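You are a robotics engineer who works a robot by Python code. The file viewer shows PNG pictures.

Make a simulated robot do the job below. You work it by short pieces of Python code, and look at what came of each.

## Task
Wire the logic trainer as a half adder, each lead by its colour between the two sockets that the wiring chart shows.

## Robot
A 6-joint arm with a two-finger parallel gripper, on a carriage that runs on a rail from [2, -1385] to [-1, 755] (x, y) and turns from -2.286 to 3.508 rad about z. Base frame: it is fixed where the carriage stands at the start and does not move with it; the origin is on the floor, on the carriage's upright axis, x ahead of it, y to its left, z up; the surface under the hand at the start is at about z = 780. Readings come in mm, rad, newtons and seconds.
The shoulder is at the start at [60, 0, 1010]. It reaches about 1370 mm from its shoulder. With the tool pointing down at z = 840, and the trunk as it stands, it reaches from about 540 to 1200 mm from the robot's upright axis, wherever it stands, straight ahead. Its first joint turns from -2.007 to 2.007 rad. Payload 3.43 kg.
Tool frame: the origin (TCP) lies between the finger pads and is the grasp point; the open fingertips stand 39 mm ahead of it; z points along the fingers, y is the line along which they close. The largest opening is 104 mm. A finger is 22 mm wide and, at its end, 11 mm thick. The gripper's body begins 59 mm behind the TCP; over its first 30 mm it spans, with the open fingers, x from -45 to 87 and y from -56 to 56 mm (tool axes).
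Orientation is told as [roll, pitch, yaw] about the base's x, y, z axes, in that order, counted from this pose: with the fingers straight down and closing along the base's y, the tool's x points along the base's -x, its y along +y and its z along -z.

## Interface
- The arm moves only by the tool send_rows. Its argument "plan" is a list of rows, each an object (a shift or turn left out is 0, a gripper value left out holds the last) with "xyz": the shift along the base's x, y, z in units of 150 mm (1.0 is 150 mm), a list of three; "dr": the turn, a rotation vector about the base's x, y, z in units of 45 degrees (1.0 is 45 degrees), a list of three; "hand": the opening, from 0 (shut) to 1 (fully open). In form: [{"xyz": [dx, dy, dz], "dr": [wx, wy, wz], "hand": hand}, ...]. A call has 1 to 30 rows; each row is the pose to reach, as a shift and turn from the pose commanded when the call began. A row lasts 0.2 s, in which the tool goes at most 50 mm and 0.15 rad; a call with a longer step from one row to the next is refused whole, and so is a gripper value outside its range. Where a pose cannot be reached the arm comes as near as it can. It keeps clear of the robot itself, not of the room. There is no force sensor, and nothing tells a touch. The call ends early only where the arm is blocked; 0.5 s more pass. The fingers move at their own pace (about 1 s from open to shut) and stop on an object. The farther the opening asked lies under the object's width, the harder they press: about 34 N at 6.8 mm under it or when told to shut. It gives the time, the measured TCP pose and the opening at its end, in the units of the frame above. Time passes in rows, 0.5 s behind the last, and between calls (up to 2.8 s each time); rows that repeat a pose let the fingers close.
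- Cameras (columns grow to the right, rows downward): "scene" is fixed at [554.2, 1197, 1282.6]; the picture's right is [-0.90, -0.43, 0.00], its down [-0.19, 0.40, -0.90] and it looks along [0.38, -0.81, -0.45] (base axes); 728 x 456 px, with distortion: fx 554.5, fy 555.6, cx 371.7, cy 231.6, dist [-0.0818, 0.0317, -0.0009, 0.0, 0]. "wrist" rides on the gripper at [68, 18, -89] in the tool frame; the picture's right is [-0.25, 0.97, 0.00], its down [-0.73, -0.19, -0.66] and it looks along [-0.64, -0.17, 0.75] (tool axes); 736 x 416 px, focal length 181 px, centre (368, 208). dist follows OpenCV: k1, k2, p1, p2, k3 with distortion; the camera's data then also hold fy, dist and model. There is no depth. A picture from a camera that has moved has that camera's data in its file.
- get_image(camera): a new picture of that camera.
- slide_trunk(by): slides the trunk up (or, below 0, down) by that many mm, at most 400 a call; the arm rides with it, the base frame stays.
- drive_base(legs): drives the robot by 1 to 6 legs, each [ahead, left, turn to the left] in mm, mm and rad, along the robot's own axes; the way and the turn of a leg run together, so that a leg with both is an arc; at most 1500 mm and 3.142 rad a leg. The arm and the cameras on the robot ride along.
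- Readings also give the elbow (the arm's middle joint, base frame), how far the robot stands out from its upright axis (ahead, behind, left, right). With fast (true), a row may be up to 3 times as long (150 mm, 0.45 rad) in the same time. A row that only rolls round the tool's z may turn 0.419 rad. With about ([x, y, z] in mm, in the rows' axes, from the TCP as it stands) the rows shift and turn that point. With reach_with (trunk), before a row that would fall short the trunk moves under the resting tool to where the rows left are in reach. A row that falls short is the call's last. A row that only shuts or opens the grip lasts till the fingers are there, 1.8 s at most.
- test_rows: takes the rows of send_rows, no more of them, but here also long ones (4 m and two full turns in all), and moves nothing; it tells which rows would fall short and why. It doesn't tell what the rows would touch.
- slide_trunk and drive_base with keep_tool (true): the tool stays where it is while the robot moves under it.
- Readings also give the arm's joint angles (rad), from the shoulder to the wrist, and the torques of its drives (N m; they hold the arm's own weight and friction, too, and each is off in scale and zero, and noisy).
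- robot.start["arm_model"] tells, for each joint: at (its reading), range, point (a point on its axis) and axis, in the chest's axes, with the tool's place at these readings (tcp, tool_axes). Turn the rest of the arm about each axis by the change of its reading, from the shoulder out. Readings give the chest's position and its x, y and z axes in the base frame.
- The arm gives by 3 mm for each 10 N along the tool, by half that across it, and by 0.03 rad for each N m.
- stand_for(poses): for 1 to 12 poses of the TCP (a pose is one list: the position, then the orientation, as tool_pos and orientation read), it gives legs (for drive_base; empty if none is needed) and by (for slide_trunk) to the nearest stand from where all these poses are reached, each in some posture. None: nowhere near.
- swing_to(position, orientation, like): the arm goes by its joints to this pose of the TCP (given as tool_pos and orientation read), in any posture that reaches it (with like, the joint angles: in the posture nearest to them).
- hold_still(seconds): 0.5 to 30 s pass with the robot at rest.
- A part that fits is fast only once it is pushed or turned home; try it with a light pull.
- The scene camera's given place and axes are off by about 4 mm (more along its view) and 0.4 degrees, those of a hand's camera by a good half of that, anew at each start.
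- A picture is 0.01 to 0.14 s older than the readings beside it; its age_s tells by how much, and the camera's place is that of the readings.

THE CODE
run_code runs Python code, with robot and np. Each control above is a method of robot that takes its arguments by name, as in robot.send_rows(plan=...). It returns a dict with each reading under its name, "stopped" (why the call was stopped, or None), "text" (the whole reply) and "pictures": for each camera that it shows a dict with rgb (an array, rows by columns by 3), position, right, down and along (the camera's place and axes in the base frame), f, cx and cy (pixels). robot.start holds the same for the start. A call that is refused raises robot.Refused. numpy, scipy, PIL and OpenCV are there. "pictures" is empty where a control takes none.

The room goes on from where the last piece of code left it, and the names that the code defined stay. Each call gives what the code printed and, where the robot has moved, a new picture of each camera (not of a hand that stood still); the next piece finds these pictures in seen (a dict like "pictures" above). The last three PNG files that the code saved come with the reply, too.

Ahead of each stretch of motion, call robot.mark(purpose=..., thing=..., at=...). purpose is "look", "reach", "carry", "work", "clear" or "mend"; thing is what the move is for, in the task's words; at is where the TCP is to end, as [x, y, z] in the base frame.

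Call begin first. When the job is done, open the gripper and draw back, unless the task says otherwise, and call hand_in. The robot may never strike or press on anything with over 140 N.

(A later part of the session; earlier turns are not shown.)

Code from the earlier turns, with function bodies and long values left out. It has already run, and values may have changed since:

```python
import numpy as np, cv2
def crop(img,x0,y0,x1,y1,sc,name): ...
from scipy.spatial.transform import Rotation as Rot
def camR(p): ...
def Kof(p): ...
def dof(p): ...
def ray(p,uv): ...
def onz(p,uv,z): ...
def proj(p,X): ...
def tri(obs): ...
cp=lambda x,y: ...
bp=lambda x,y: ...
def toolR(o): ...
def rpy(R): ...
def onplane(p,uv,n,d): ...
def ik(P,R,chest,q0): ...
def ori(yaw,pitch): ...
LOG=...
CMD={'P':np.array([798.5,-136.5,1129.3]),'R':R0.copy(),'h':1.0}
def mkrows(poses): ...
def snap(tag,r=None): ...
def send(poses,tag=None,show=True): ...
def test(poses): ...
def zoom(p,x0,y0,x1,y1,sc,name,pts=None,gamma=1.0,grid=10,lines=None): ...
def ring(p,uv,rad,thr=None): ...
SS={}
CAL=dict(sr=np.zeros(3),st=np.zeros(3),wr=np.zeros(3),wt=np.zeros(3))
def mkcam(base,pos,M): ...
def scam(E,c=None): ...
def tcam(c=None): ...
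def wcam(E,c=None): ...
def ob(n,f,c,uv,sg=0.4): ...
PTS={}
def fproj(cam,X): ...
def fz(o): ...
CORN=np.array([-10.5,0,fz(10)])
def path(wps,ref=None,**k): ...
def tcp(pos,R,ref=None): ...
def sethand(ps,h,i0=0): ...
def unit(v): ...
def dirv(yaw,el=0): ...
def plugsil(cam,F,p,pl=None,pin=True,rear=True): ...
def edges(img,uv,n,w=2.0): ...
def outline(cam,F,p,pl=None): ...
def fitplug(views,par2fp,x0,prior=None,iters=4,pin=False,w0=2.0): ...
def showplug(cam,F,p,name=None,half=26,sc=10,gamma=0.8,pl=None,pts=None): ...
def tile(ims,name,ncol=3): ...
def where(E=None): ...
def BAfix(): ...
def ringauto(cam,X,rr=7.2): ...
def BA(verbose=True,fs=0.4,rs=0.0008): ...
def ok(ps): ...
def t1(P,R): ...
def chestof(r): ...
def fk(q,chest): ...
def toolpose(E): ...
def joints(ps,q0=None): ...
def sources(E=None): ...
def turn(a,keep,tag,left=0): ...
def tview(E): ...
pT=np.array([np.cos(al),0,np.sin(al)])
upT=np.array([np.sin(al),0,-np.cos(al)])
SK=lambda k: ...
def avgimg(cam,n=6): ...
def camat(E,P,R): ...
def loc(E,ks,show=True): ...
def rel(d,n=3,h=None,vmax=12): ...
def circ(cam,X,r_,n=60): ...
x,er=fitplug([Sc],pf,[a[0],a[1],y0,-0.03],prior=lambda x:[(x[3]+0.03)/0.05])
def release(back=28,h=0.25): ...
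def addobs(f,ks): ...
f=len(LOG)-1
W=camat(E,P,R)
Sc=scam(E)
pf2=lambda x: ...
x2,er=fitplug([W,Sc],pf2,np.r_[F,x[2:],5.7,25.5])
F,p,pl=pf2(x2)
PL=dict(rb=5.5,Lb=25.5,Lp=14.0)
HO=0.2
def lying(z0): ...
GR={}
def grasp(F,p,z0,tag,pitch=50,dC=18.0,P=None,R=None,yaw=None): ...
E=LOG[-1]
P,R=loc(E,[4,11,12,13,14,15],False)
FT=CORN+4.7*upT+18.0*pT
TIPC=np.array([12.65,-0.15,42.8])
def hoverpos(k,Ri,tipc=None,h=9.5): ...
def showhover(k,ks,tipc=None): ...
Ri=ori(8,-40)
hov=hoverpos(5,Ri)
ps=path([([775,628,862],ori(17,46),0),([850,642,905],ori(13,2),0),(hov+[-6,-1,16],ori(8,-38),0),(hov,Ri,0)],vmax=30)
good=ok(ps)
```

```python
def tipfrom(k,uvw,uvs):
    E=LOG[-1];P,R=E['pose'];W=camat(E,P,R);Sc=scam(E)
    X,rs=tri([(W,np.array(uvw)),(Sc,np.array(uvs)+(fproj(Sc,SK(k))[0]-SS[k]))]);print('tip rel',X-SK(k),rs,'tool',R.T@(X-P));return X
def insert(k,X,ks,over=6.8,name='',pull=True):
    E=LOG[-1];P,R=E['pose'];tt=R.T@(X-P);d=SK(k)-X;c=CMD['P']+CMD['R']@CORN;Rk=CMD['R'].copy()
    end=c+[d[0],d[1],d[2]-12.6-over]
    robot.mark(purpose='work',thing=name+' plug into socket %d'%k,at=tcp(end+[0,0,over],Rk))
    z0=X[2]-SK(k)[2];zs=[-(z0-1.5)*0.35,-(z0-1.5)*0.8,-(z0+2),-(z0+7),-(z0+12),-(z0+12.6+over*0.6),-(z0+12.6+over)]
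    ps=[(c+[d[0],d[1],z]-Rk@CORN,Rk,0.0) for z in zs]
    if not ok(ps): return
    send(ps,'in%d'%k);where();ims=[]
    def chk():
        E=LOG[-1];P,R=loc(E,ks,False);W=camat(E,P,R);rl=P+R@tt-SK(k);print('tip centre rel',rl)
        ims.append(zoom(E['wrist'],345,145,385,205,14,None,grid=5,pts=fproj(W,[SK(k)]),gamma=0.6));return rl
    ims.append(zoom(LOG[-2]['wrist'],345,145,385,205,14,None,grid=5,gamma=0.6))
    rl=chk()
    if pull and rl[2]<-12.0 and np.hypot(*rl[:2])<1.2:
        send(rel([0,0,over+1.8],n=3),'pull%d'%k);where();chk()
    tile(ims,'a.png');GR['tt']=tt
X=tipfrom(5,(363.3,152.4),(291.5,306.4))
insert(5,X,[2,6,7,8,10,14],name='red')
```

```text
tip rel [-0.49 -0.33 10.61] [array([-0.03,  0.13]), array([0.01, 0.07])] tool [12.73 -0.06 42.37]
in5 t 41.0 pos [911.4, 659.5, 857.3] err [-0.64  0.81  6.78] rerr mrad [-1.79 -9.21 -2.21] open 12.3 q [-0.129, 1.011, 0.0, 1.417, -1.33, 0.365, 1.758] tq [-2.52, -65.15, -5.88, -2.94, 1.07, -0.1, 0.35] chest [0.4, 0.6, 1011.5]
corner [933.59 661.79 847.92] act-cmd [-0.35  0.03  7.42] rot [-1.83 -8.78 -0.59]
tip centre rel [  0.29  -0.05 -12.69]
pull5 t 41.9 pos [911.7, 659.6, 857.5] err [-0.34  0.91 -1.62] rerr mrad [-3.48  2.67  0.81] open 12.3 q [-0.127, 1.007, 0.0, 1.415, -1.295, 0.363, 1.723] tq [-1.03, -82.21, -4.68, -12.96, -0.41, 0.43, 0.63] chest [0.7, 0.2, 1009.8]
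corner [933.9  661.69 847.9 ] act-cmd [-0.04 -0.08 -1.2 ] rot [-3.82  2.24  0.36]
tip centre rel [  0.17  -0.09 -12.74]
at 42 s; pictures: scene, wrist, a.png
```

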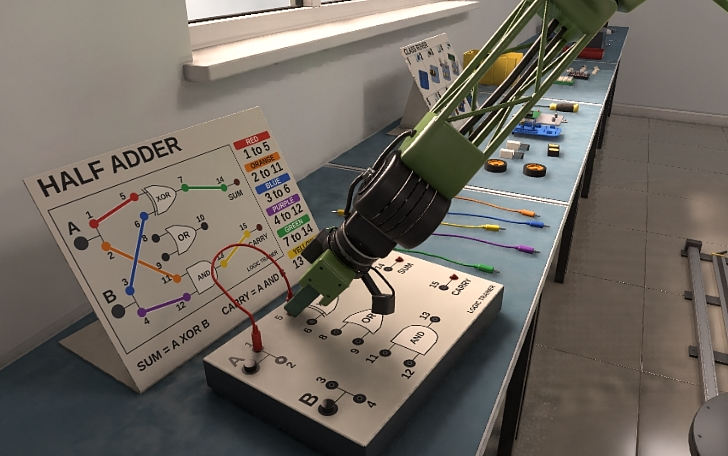

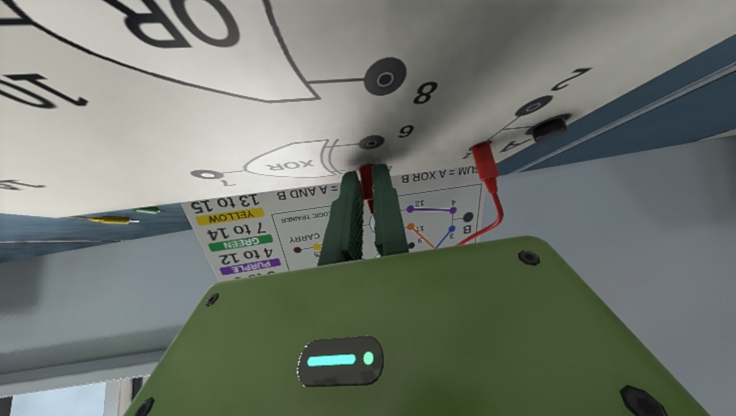

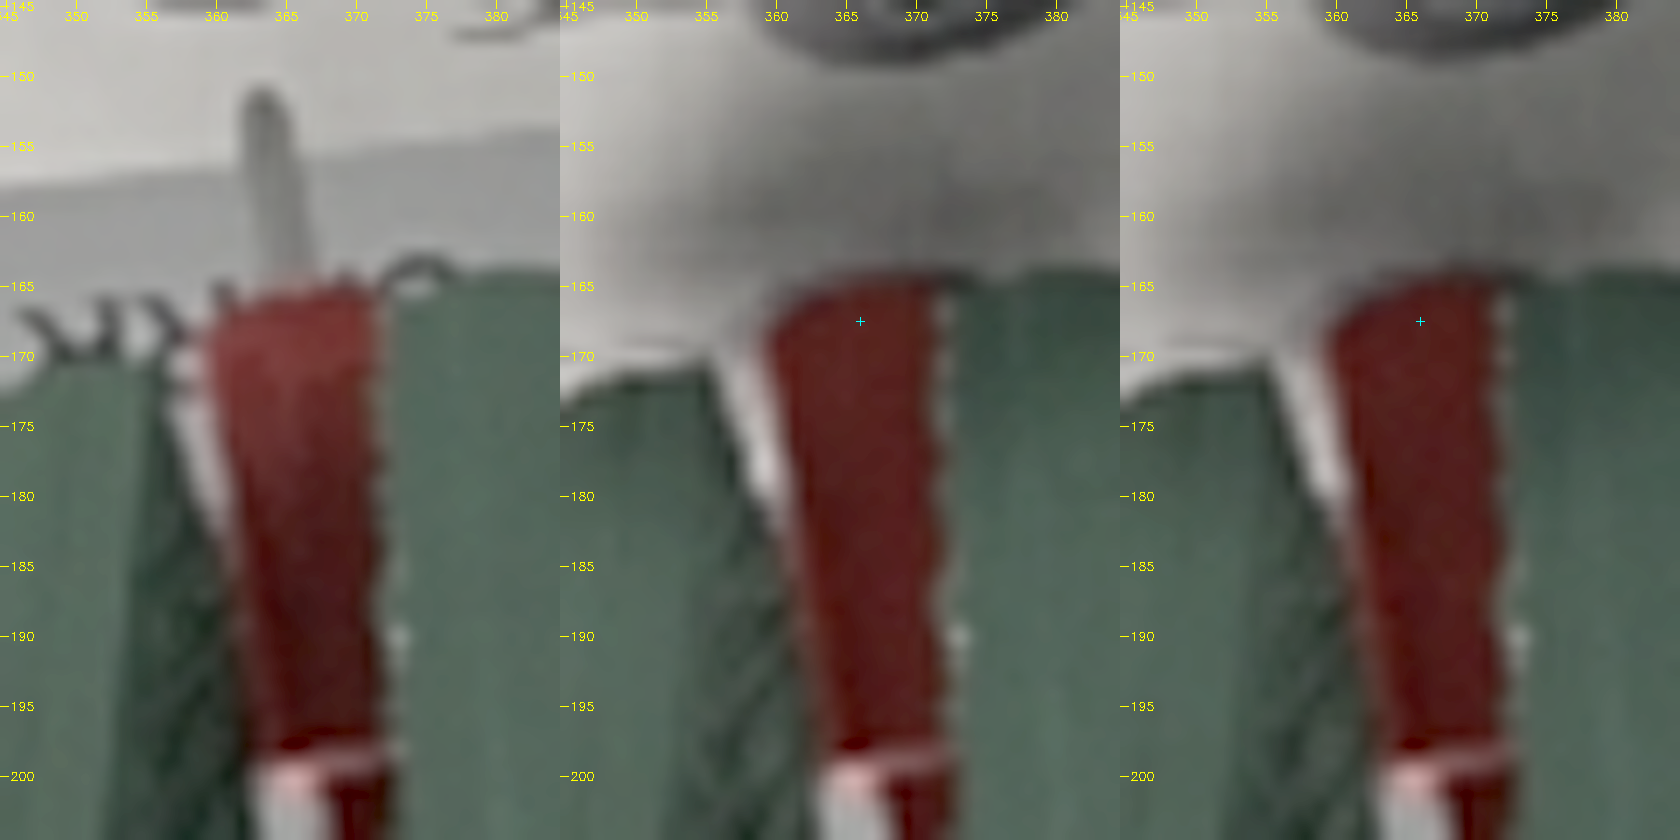

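```python
AXC=np.array([0.9,0.1,0])
def preturn(G,R,a):
    Z=Rot.from_rotvec([0,0,-a]).as_matrix();return AXC+Z@(np.array(G,float)-AXC),Z@R
def letgo(k,name):
    c=CMD['P']+CMD['R']@CORN
    robot.mark(purpose='clear',thing='%s plug in socket %d'%(name,k),at=tcp(c-CMD['R'][:,2]*35,CMD['R']))
    send([(CMD['P'],CMD['R'],HO)],None,show=False)
    return (c-CMD['R'][:,2]*35,CMD['R'].copy(),HO)
Fo=PTS['Pon']+dirv(np.radians(170.7))*12.7;po=dirv(np.radians(170.7));print(Fo)
Rg=ori(-9.3,50);tg=Fo-po*18;tg[2]=781
G,Rp=preturn(tg+[2,0,42],Rg,-0.25);print(G)
c=CMD['P']+CMD['R']@CORN
wp=lambda w0:[w0,([850,590,925],ori(7,-12),HO),([735,400,905],ori(5,30),HO),(G,Rp,HO)]
ps=sethand(path(wp((c-CMD['R'][:,2]*35,CMD['R'].copy(),HO)),vmax=42),HO);joints(ps)
if ok(ps):
    letgo(5,'red')
    robot.mark(purpose='reach',thing='orange lead, first plug',at=tcp(tg,Rg))
    send(ps,None)
    r=turn(-0.25,False,'hovO1');E=LOG[-1];W=wcam(E)
    pf=lying(780.2);x,er=fitplug([W],pf,[Fo[0],Fo[1],np.radians(170.7),0],prior=lambda x:[x[3]/0.002],w0=3);F,p,_=pf(x);print(F,np.degrees(x[2:]),er)
    showplug(W,F,p,'a.png',half=35,sc=10)
```

```text
[691.66  77.52 786.19]
[670.9  248.08 823.  ]
n 21 max step [0.04 0.04 0.04 0.36 0.11 0.36] q6 0.36 1.31 q1 -0.14 0.287 end [0.29 0.94 1.75 0.15 1.31 0.09]
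None t 47.5 pos [680.6, 248.7, 845.7] err [-0.28 -0.26  0.58] rerr mrad [-4.27 -3.03 -1.33] open 20.4 q [0.286, 0.941, 0.0, 1.752, 0.155, 1.311, 0.091] tq [0.66, -72.02, -5.11, -5.88, 0.41, 1.5, 0.15] chest [0.5, 0.1, 1010.0]
t: 48.9
tool_pos: [720.6, 73.6, 846.4]
orientation: [-0.003, 0.869, -0.17]
opening: 20.4
joint angles: [0.286, 0.941, 0.0, 1.752, 0.155, 1.309, 0.091]
joint torques: [0.59, -72.31, -4.47, -6.91, 0.5, 1.74, 0.36]
elbow: [644.2, 39.1, 1379.1]
trunk travel left (down, up): [-625.0, 365.0]
robot x, y, heading: [-0.9, -2.7, 0.32]
stands out: [924.0, 631.0, 978.0, 1577.0]
chest position: [0.6, 0.1, 1010.0]
chest axes: [[0.9497, 0.3132, 0.0], [-0.3132, 0.9497, 0.0], [0.0, 0.0, 1.0]]
corner [711.69  73.87 823.48] act-cmd [0. 0. 0.] rot [0. 0. 0.]
cam [ 0.18 -0.44  0.41] fk [0.65 0.18 0.01] read [-0.86  1.32  0.75] cmd [0. 0. 0.]
[692.09  77.23 785.7 ] [171.43  -0.  ] 0.5156474559693879
at 49 s; pictures: scene, wrist, a.png
```

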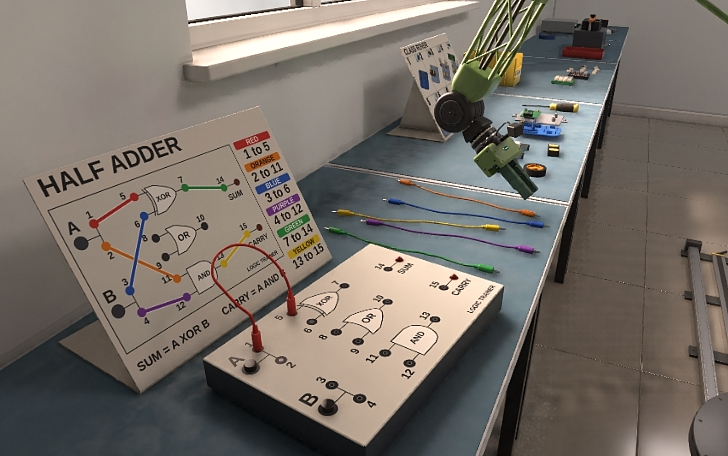

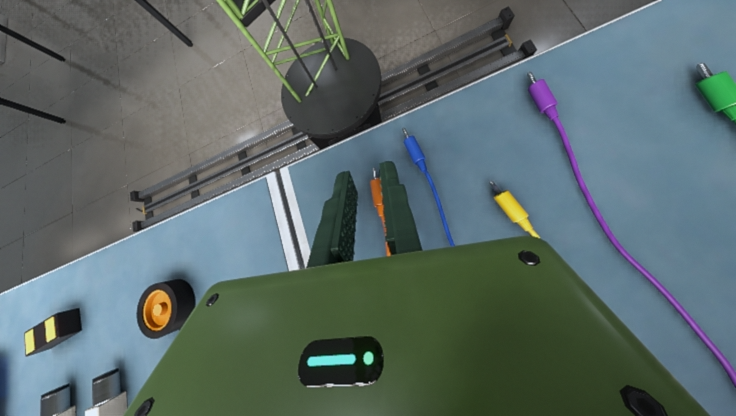

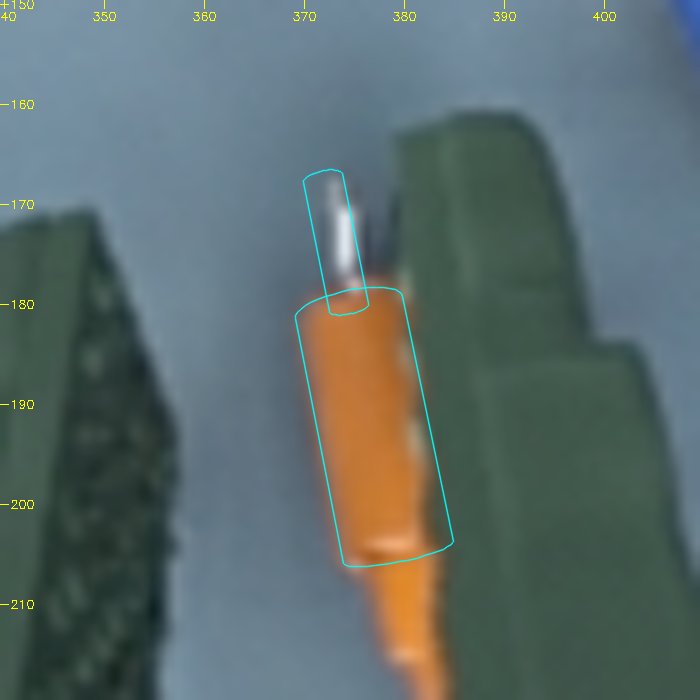

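```python
def withmask(W,E):
    o=E['r']['opening'];t=tcam();hulls=[]
    for sy in(1,-1):
        Q=[[sx*10.5,sy*(o/2+dy),z] for sx in(1,-1) for dy,z in((0,fz(o)),(11,fz(o)),(0,-50),(24,-50))]
        hulls.append(cv2.convexHull(fproj(t,np.array(Q,float)).astype(np.float32)))
    W=dict(W);W['mask']=lambda uv,K:np.array([all(cv2.pointPolygonTest(h,(float(u),float(v)),True)<-1.6 for h in hulls) for u,v in uv],float);return W
W=withmask(wcam(E),E)
x,er=fitplug([W],pf,[692,78.5,np.radians(170.7),0],prior=lambda x:[x[3]/0.002,(x[2]-np.radians(170.7))/0.015],w0=2);F,p,_=pf(x);print(F,np.degrees(x[2:]),er)
im0=showplug(W,F,p,None,half=28,sc=11)
r=grasp(F,p,780.2,'gripO1')
E=LOG[-1];P,R=toolpose(E)
tile([im0,showplug(tview(E),FT,pT,half=28,sc=11),showplug(scam(E),P+R@FT,R@pT,half=22,sc=14)],'a.png')
```

```text
[692.54  77.73 785.7 ] [170.37   0.  ] 0.1398467467662226
gripO1 t 50.9 pos [718.9, 72.6, 803.9] err [-1.26 -0.44  0.68] rerr mrad [-1.25 -3.51  0.76] open 11.5 q [0.284, 0.995, 0.0, 1.749, 0.159, 1.262, 0.082] tq [-0.91, -74.17, -4.35, -5.06, 0.39, 1.23, 0.33] chest [0.6, 0.0, 1010.0]
corner [710.03  74.68 780.44] act-cmd [-0.25 -0.04 -0.66] rot [-1.3  -3.38  2.25]
target [710.28  74.72 781.1 ] off [0. 0. 0.]
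at 51 s; pictures: scene, wrist, a.png
```

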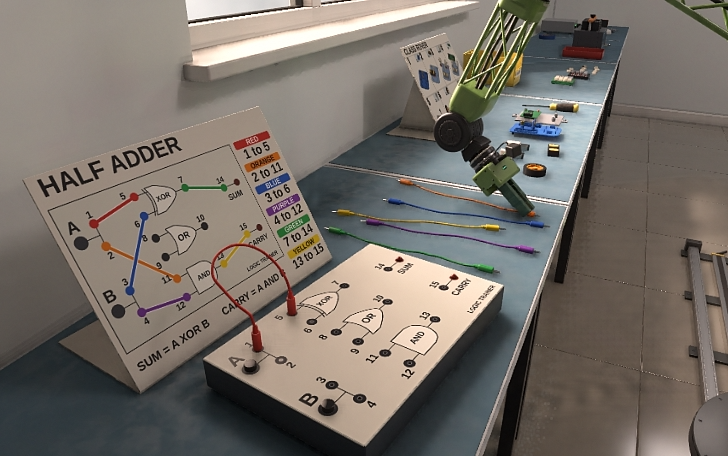

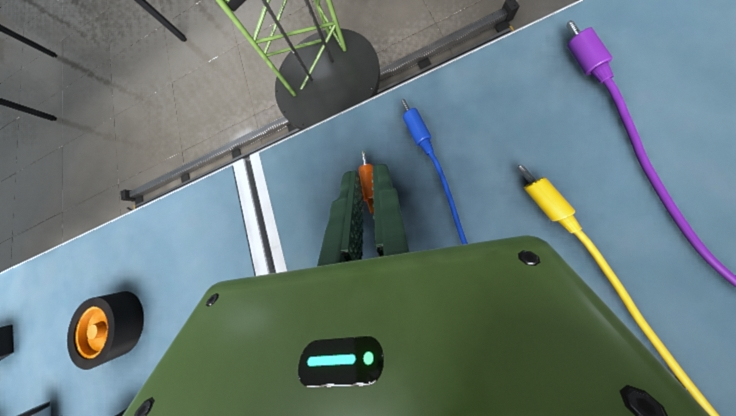

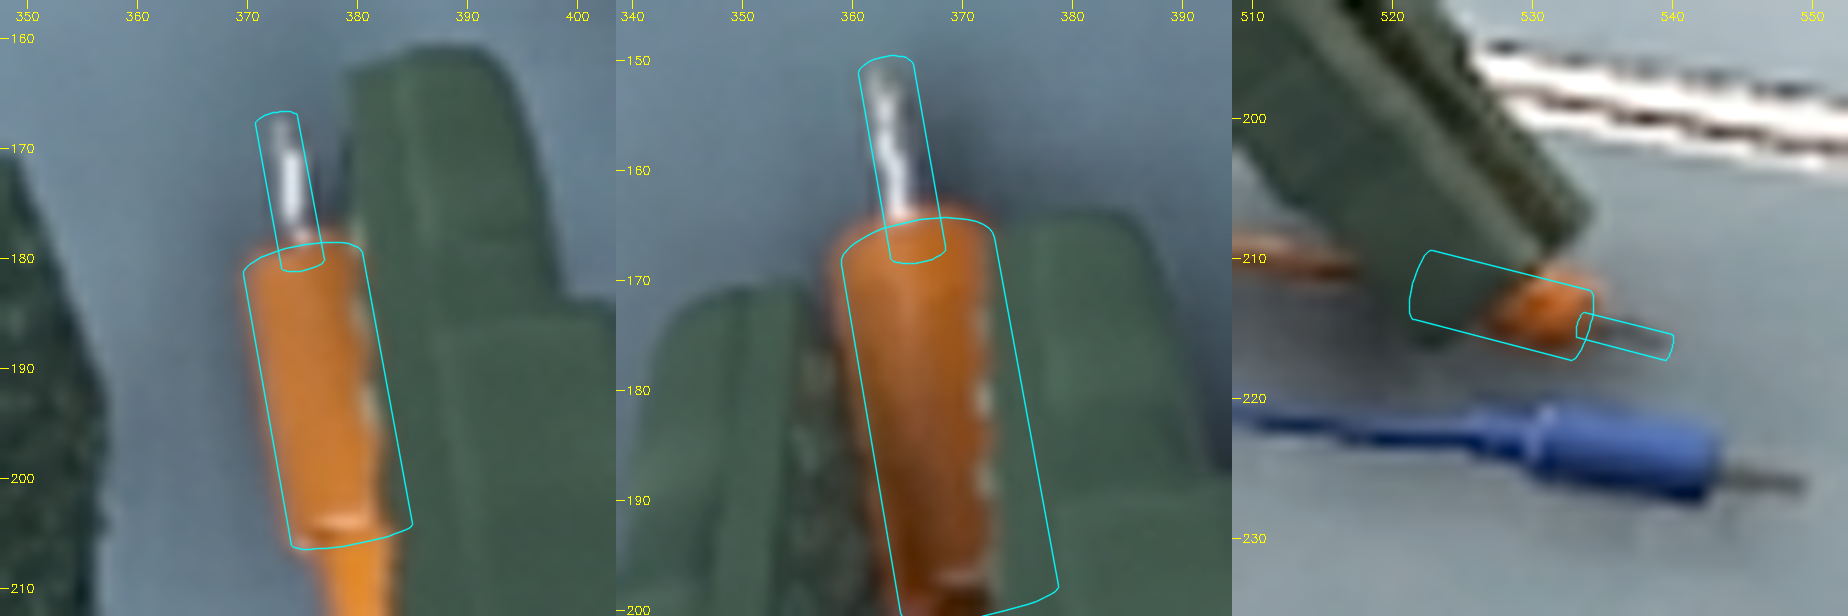

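```python
c=CMD['P']+CMD['R']@CORN
Ri=ori(8,-40);hov=hoverpos(2,Ri)
robot.mark(purpose='carry',thing='orange lead, first plug to socket 2',at=tcp(hov-[0,0,22],Ri))
ps=path([(c+[5,-1,45],CMD['R'].copy(),0),([775,66,1010],ori(-9,32),0),([800,66,1140],ori(-9,13),0)],vmax=42)
joints(ps)
if ok(ps):
    send(ps,None)
    r=turn(0.25,False,'hangO');E=LOG[-1];P,R=toolpose(E)
    zoom(E['scene'],380,0,600,260,4,'a.png',grid=20)
```

```text
n 12 max step [0.   0.06 0.02 0.02 0.04 0.01] q6 1.2 1.37 q1 0.266 0.288 end [0.27 0.51 1.65 0.05 1.2  0.19]
None t 53.8 pos [794.4, 67.6, 1162.7] err [-0.36  0.77 -0.99] rerr mrad [-1.11  5.35 -5.47] open 11.5 q [0.267, 0.511, 0.0, 1.649, 0.051, 1.208, 0.19] tq [0.02, -58.58, -2.9, -13.01, 0.47, 0.89, 0.13] chest [0.7, 0.0, 1010.0]
t: 55.1
tool_pos: [752.8, 260.5, 1164.6]
orientation: [0.0, 0.23, 0.088]
opening: 11.5
joint angles: [0.267, 0.511, 0.0, 1.649, 0.051, 1.208, 0.188]
joint torques: [-0.07, -57.66, -2.53, -12.46, 0.37, 0.79, 0.26]
elbow: [413.3, 145.4, 1589.2]
trunk travel left (down, up): [-625.0, 365.0]
robot x, y, heading: [1.2, -0.9, 0.573]
stands out: [885.0, 981.0, 903.0, 1435.0]
chest position: [0.5, 0.0, 1010.0]
chest axes: [[0.8427, 0.5384, 0.0], [-0.5384, 0.8427, 0.0], [0.0, 0.0, 1.0]]
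corner [ 757.84  261.12 1139.22] act-cmd [0. 0. 0.] rot [0. 0. 0.]
cam [-0.   -0.07 -0.37] fk [0.31 0.55 0.34] read [ 0.17 -0.15  1.66] cmd [0. 0. 0.]
at 55 s; pictures: scene, wrist, a.png
```

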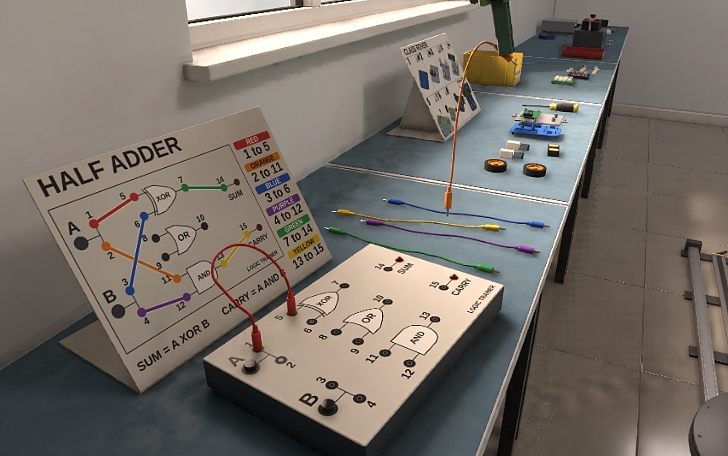

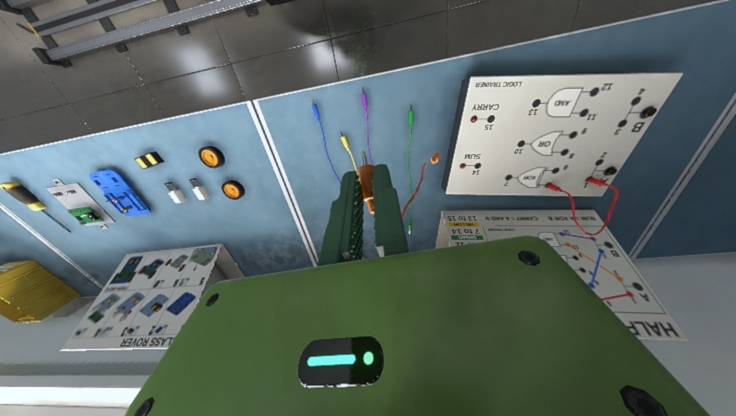

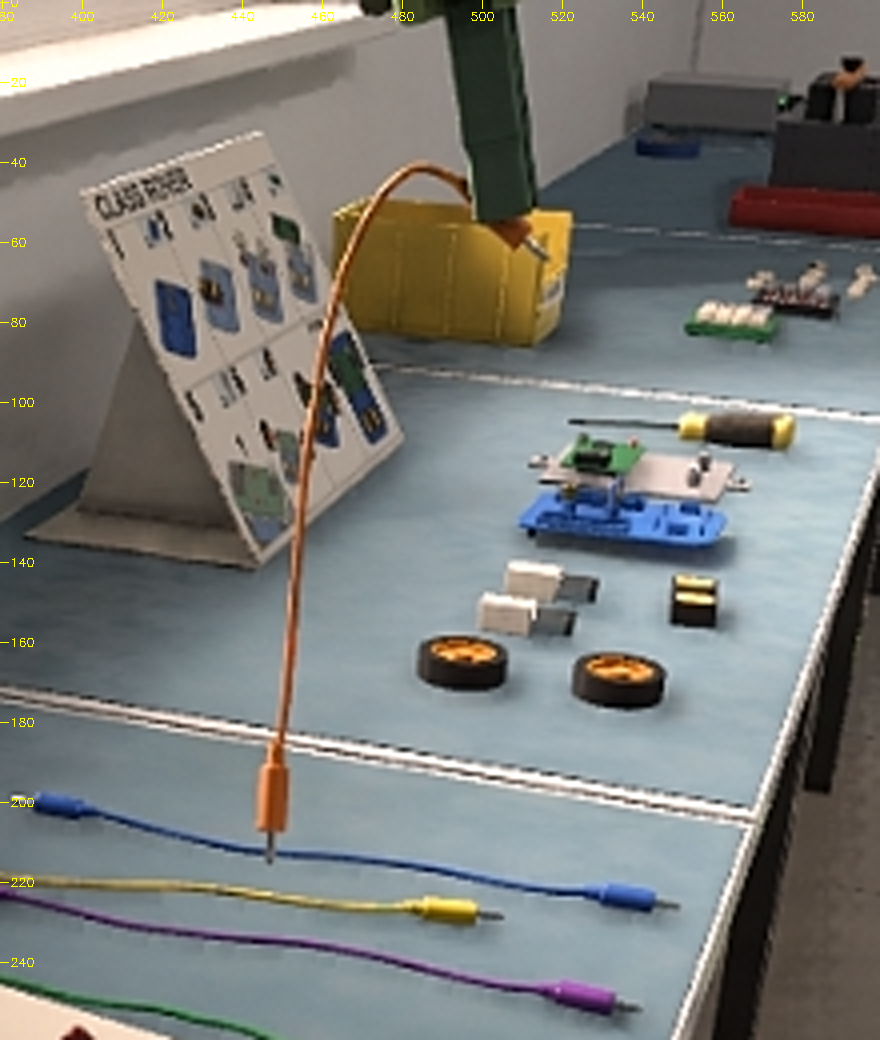

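```python
E=LOG[-1]
print(tri([(wcam(E),np.array([434.,159])),(scam(E),np.array([447.3,200]))]))
def colmask(img,c):
    h=cv2.cvtColor(img,cv2.COLOR_RGB2HSV).astype(int);H,S_,V=h[...,0],h[...,1],h[...,2]
    rng={'orange':(8,19),'blue':(106,120),'yellow':(22,32),'purple':(132,152),'green':(58,76)}[c]
    return (H>=rng[0])&(H<=rng[1])&(S_>130)&(V>60)
ims=[]
for i in range(4):
    a=robot.get_image(camera='wrist')['pictures']['wrist'];b=robot.get_image(camera='scene')['pictures']['scene']
    ims.append(zoom(a,300,110,480,250,3,None,grid=20))
tile(ims,'a.png',2)
```

```text
(array([801.59, 367.51, 912.27]), [array([-0.11, -0.47]), array([-0.5 , -0.21])])
at 58 s; pictures: a.png
```

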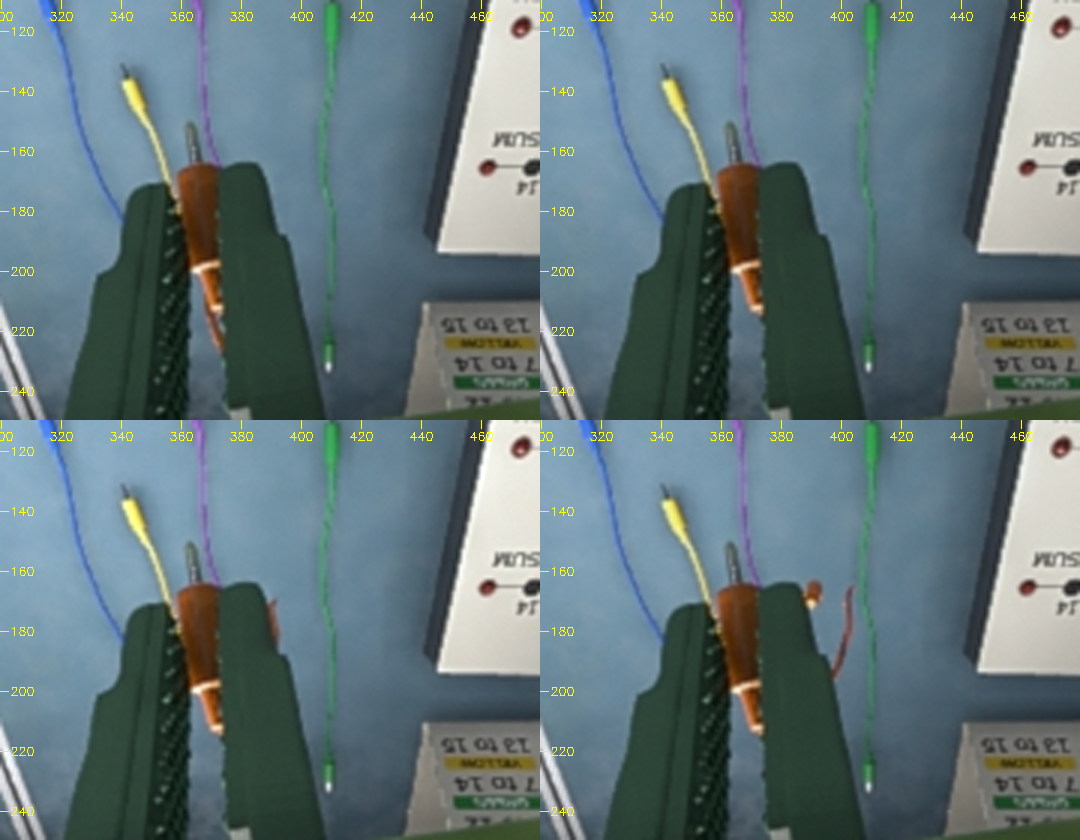

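```python
E=snap('hangO2');P,R=loc(E,[3,4,7,8,9,10,11,12,13,14,15],False)
Ri=ori(8,-40);hov=hoverpos(2,Ri)
ps=path([([757,430,1138],ori(5,12),0),([757,510,1100],ori(6,10),0),([780,605,990],ori(7,-8),0),([845,720,905],ori(8,-32),0),(hov+[-5,-3,13],ori(8,-39),0),(hov,Ri,0)],vmax=33)
joints(ps)
if ok(ps):
    r=send(ps,'hovS2');where();showhover(2,[2,3,6,7,8,9,10])
```

```text
Traceback (most recent call last):
  File "code37", line 2, in <module>
    E=snap('hangO2');P,R=loc(E,[3,4,7,8,9,10,11,12,13,14,15],False)
                         ~~~^^^^^^^^^^^^^^^^^^^^^^^^^^^^^^^^^^^^^^^
  File "code23", line 5, in loc
    P,R=toolpose(E);W=camat(E,P,R);uv=[];X=[]
        ~~~~~~~~^^^
  File "code20", line 10, in toolpose
    ch=chestof(E['r']);Pf,Rf,_=fk(E['r']['joint angles'],ch);Pf=Pf-np.array([0.4,0.4,0.8])
  File "code20", line 4, in chestof
    A=np.array(r['chest axes'],float).T;u,_,vt=np.linalg.svd(A);return np.array(r['chest position'],float),u@vt
               ~^^^^^^^^^^^^^^
KeyError: 'chest axes'
at 61 s; pictures: none, as the robot has not moved
```

```python
LOG.pop()
Ri=ori(8,-40);hov=hoverpos(2,Ri)
ps=path([([757,430,1138],ori(5,12),0),([757,510,1100],ori(6,10),0),([780,605,990],ori(7,-8),0),([845,720,905],ori(8,-32),0),(hov+[-5,-3,13],ori(8,-39),0),(hov,Ri,0)],vmax=33)
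joints(ps)
if ok(ps):
    r=send(ps,'hovS2');where();showhover(2,[2,3,6,7,8,9,10])
```

```text
n 26 max step [0.04 0.04 0.04 0.18 0.11 0.17] q6 0.46 1.25 q1 -0.23 0.267 end [-0.23  1.02  1.31 -1.1   0.46  1.59]
hovS2 t 69.2 pos [868.3, 752.4, 880.6] err [-1.11  1.23  0.07] rerr mrad [ 1.77 -1.64 -1.34] open 12.3 q [-0.23, 1.025, 0.0, 1.309, -1.098, 0.461, 1.592] tq [-1.41, -82.96, -4.14, -11.55, 0.12, 0.29, 0.3] chest [0.6, 0.1, 1010.0]
corner [890.58 754.91 869.88] act-cmd [-0.73  0.66 -0.63] rot [ 0.73 -1.38 -2.84]
  S 2 [359.68 141.6 ] [-0.94 -1.22] 0.05 7.48 True
  S 3 [370.47  22.63] [-1.29 -4.21] 0.09 7.71 True
  S 6 [259.59 164.76] [-1.5  -1.07] 0.1 7.62 True
  S 7 [150.   186.73] [-2.  -1.1] 0.13 7.52 True
  S 8 [226.36 136.57] [-2.06 -1.69] 0.08 7.71 True
  S 9 [169.66  88.66] [-3.97 -2.93] 0.13 7.75 True
  loc corr [-0.52 -0.33  0.32] [1.04 0.48 0.56] cost 3.4
nominal tip rel [0.37 1.15 9.43] px w [363.2  152.42] px s [279.18 354.26] axis [ 0.  0. -1.]
at 69 s; pictures: scene, wrist, a.png, b.png
```

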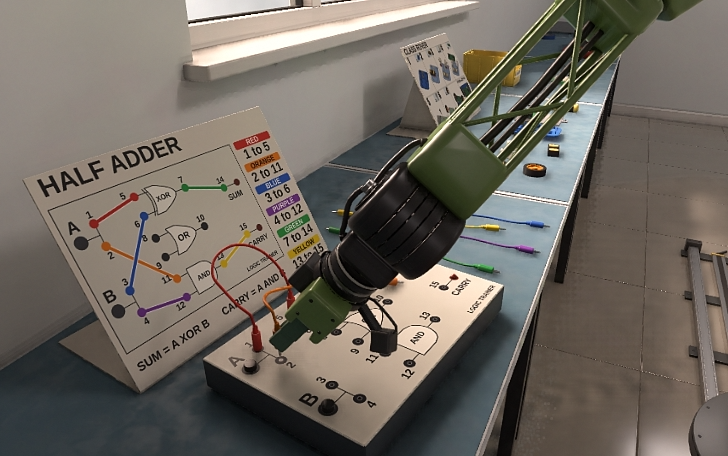

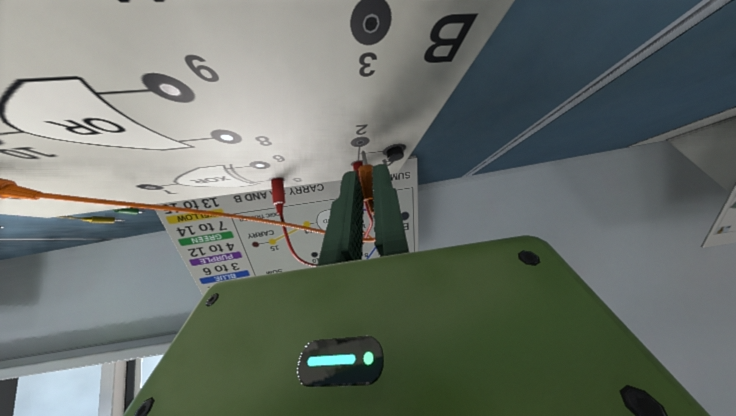

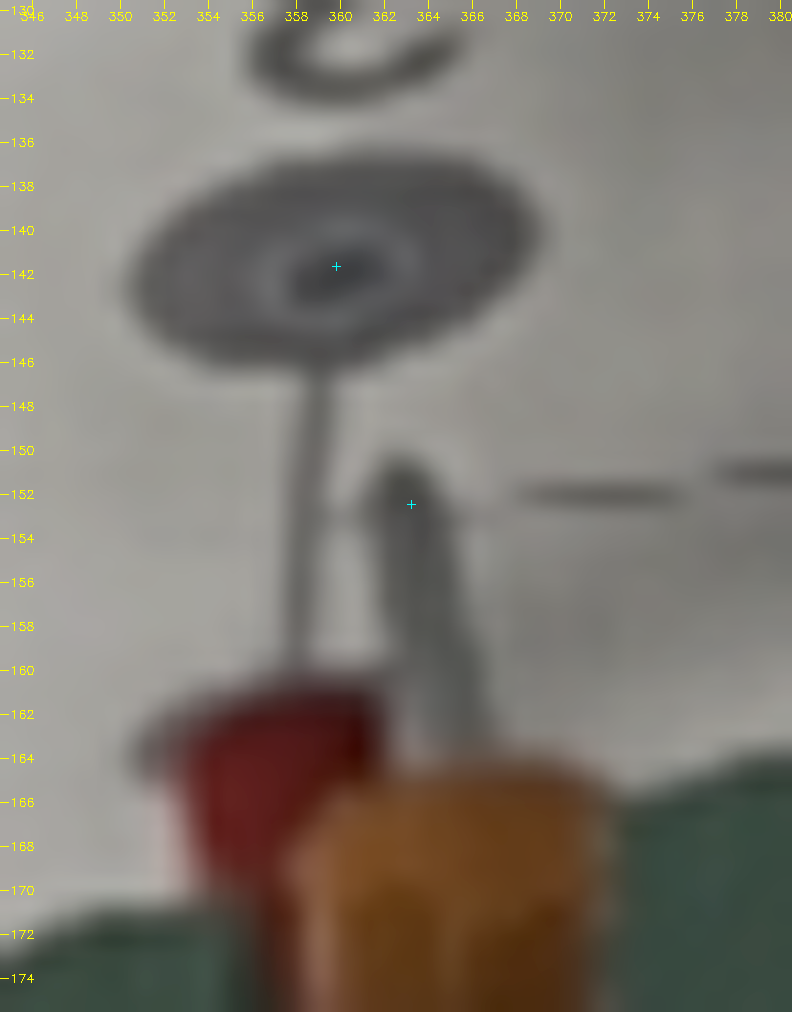

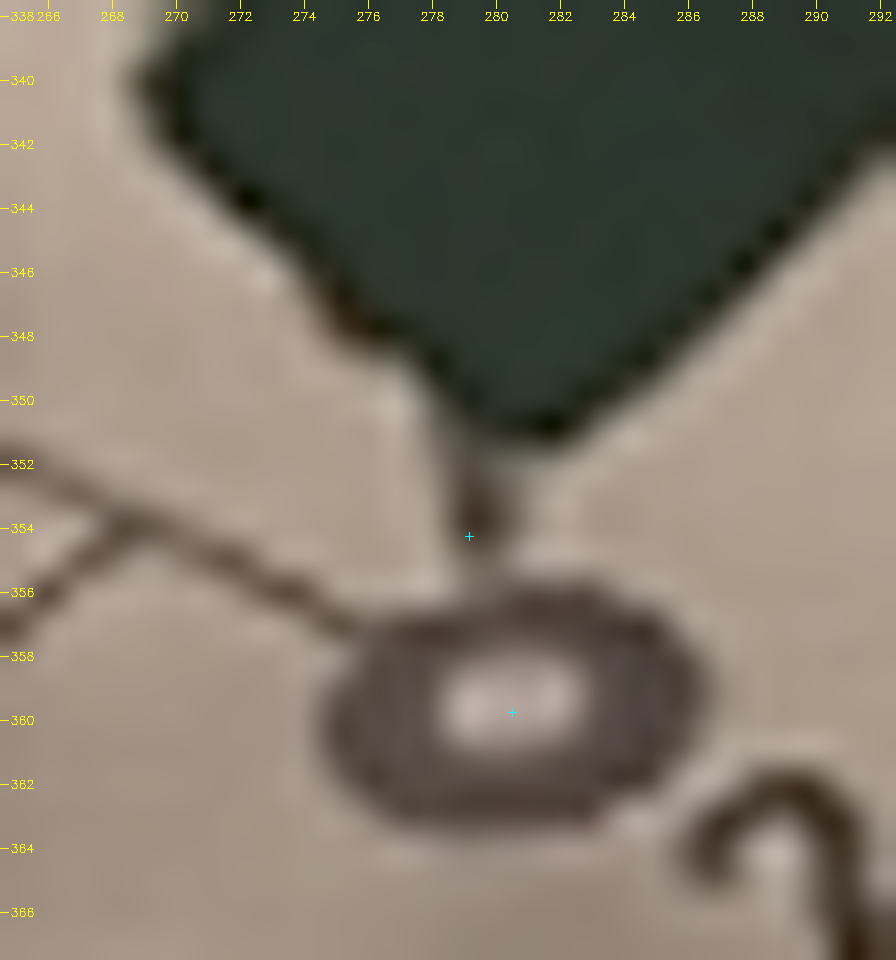

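```python
X=tipfrom(2,(362.9,151.9),(279.5,354.1))
insert(2,X,[3,6,7,8,9,10],name='orange')
E=LOG[-1];zoom(E['scene'],330,240,470,340,8,'b.png');zoom(E['wrist'],0,140,200,260,6,'c.png')
```

```text
tip rel [0.1  0.92 9.25] [array([-0.06,  0.2 ]), array([0.02, 0.13])] tool [13.   -0.34 42.74]
in2 t 70.8 pos [869.0, 751.3, 857.2] err [-0.31  1.05  5.31] rerr mrad [ 4.09 -7.38 -4.04] open 11.4 q [-0.23, 1.047, 0.0, 1.316, -1.168, 0.449, 1.667] tq [-2.58, -66.69, -4.47, -4.79, 0.88, 0.04, 0.5] chest [-0.6, -1.3, 1010.9]
corner [890.87 753.72 847.8 ] act-cmd [-0.34  0.39  5.93] rot [ 2.95 -9.03 -4.08]
tip centre rel [  0.21  -0.16 -12.62]
pull2 t 71.9 pos [869.3, 751.4, 857.4] err [-0.01  1.15 -3.09] rerr mrad [ 0.47  2.22 -3.98] open 11.4 q [-0.23, 1.044, 0.0, 1.312, -1.138, 0.45, 1.637] tq [-1.18, -88.03, -4.42, -13.42, -0.36, 0.52, 0.58] chest [0.5, 0.3, 1009.9]
corner [891.33 754.23 848.8 ] act-cmd [ 0.12  0.9  -1.67] rot [ 0.9  -0.03 -3.16]
tip centre rel [  0.1   -0.17 -12.44]
at 72 s; pictures: scene, wrist, a.png, b.png, c.png
```

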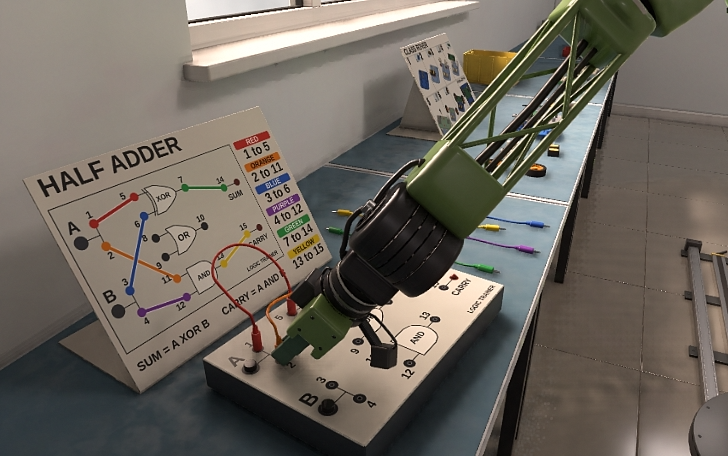

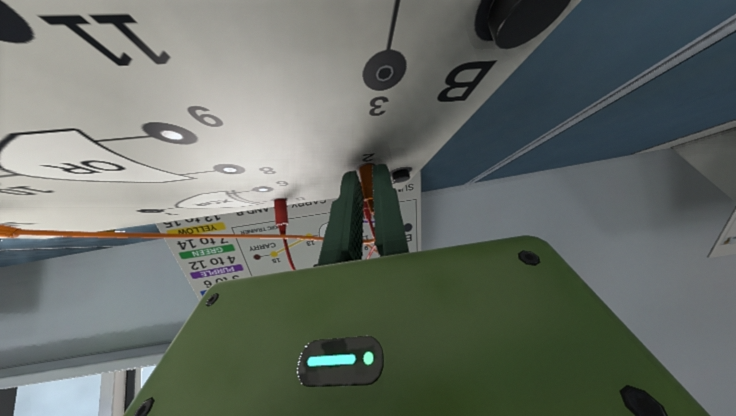

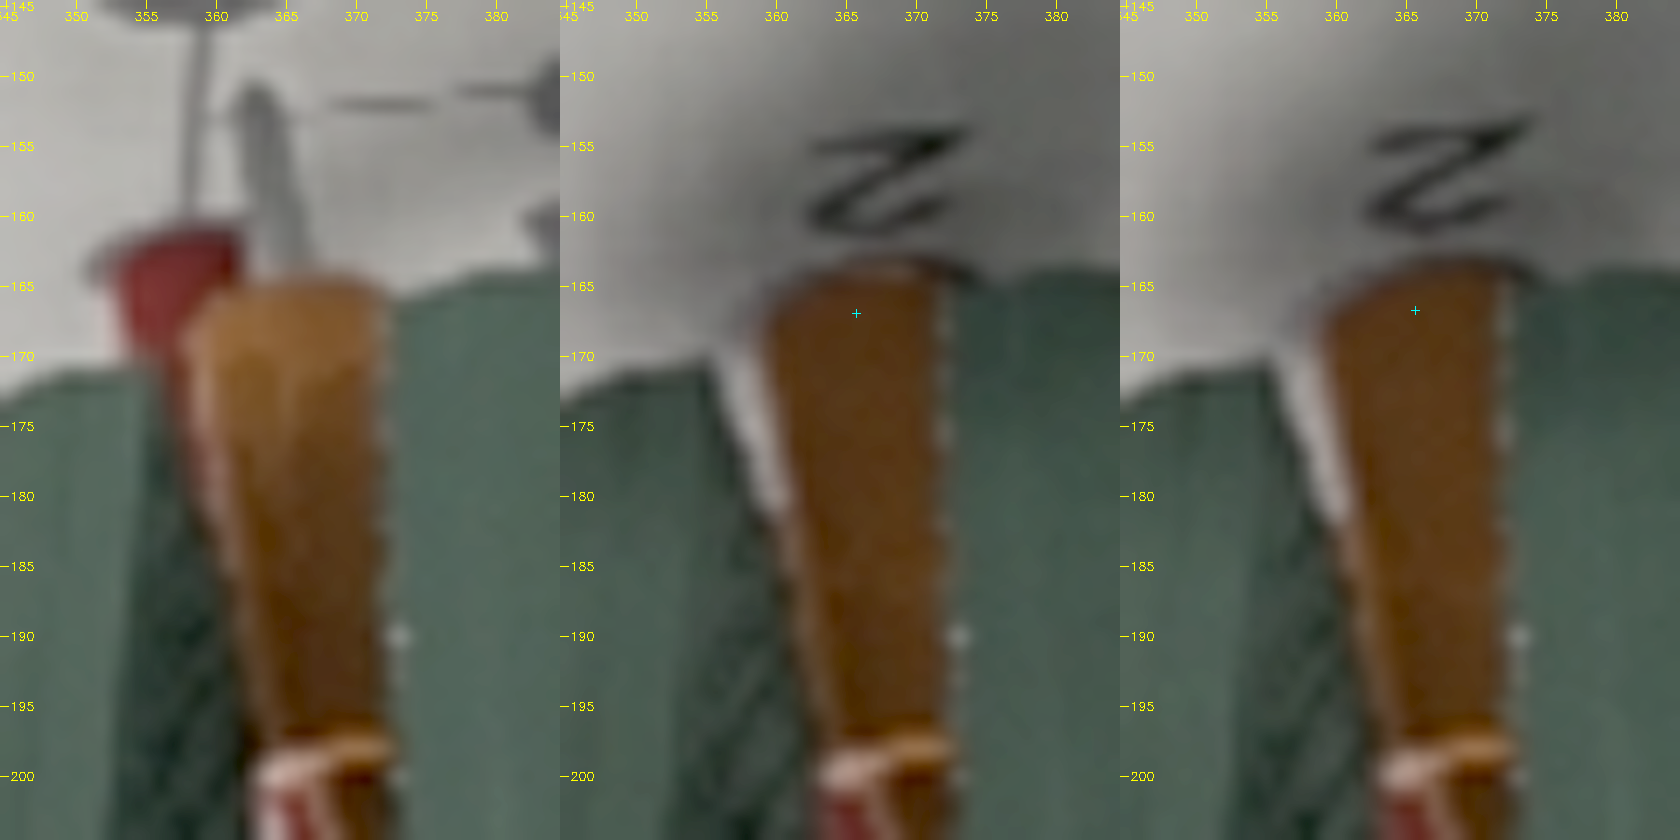

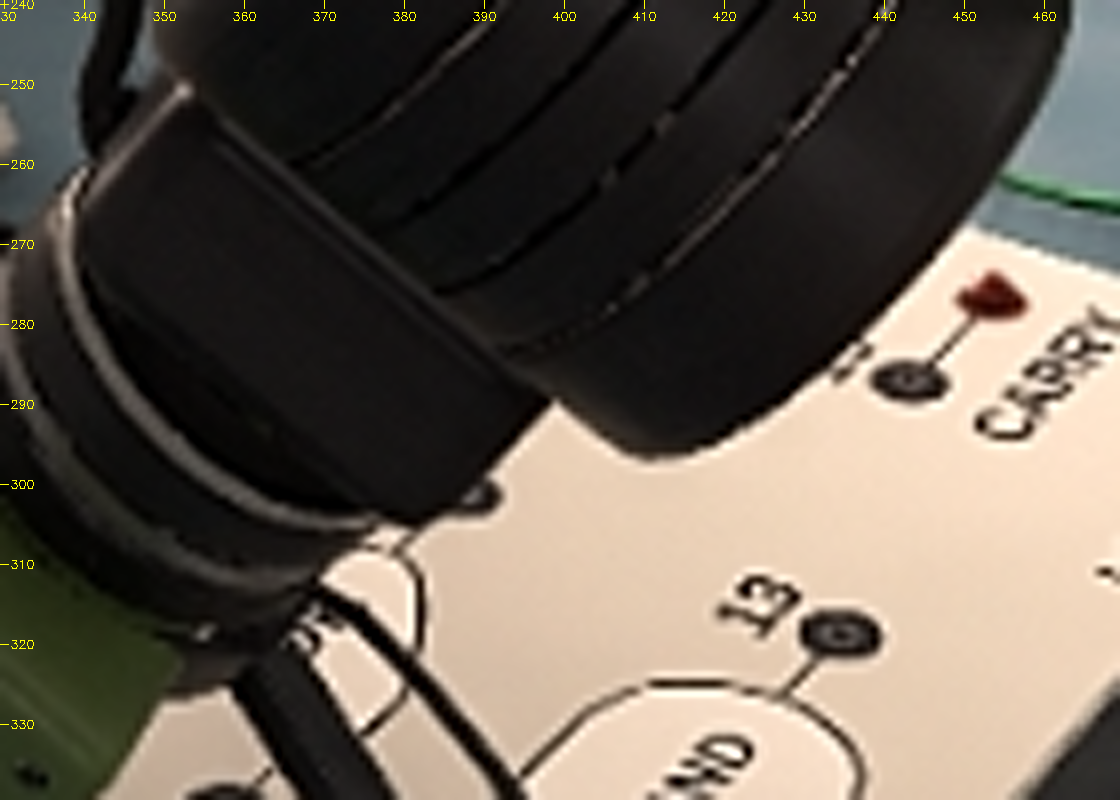

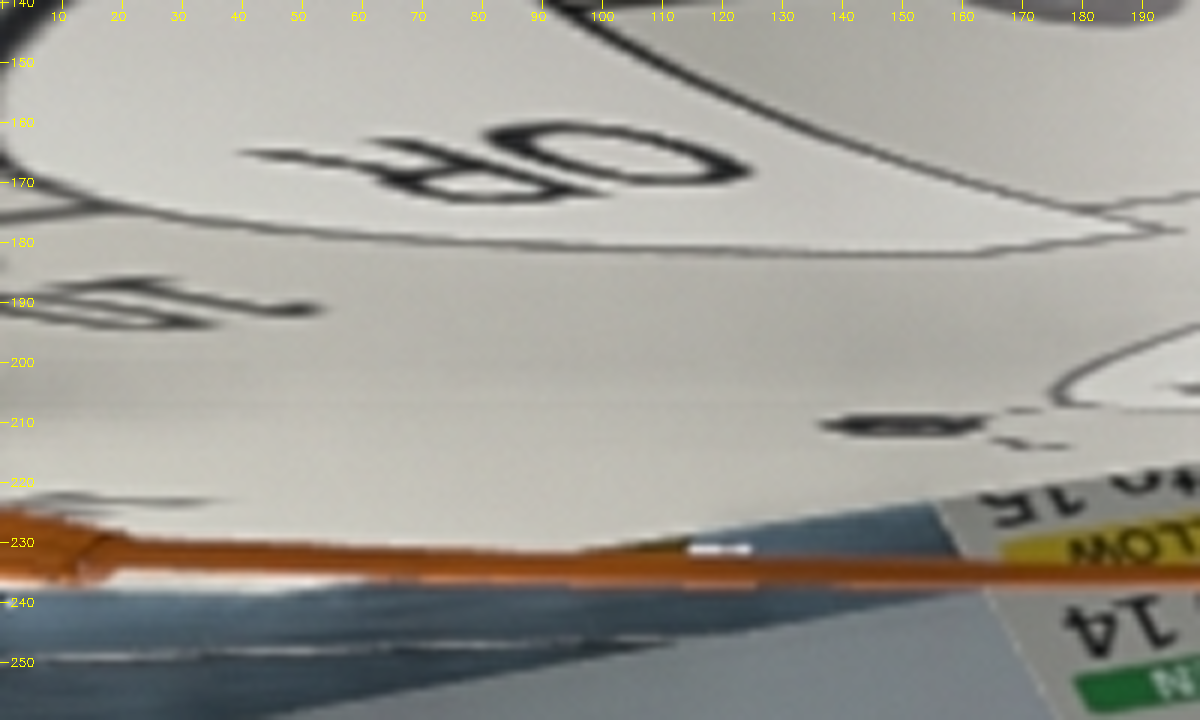

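```python
Eh=[e for e in LOG if e['tag']=='hovS2'][0];E=LOG[-1]
zoom(Eh['scene'],365,260,425,310,14,'a.png',grid=5);zoom(Eh['wrist'],0,160,100,220,10,'b.png')
Wh=camat(Eh,*Eh['pose']);Wn=camat(E,*E['pose'])
for z in(836,842,848,854): print(z,onz(scam(Eh),(393,282),z),onz(Wh,(40,195),z),onz(Wn,(18,233),z))
```

```text
836 [828.36 532.75 836.  ] [866.98 518.72 836.  ] [876.19 483.89 836.  ]
842 [824.68 541.73 842.  ] [857.38 538.77 842.  ] [861.29 516.8  842.  ]
848 [821.   550.72 848.  ] [847.77 558.82 848.  ] [846.39 549.71 848.  ]
854 [817.32 559.71 854.  ] [838.17 578.87 854.  ] [831.49 582.62 854.  ]
at 72 s; pictures: a.png, b.png
```

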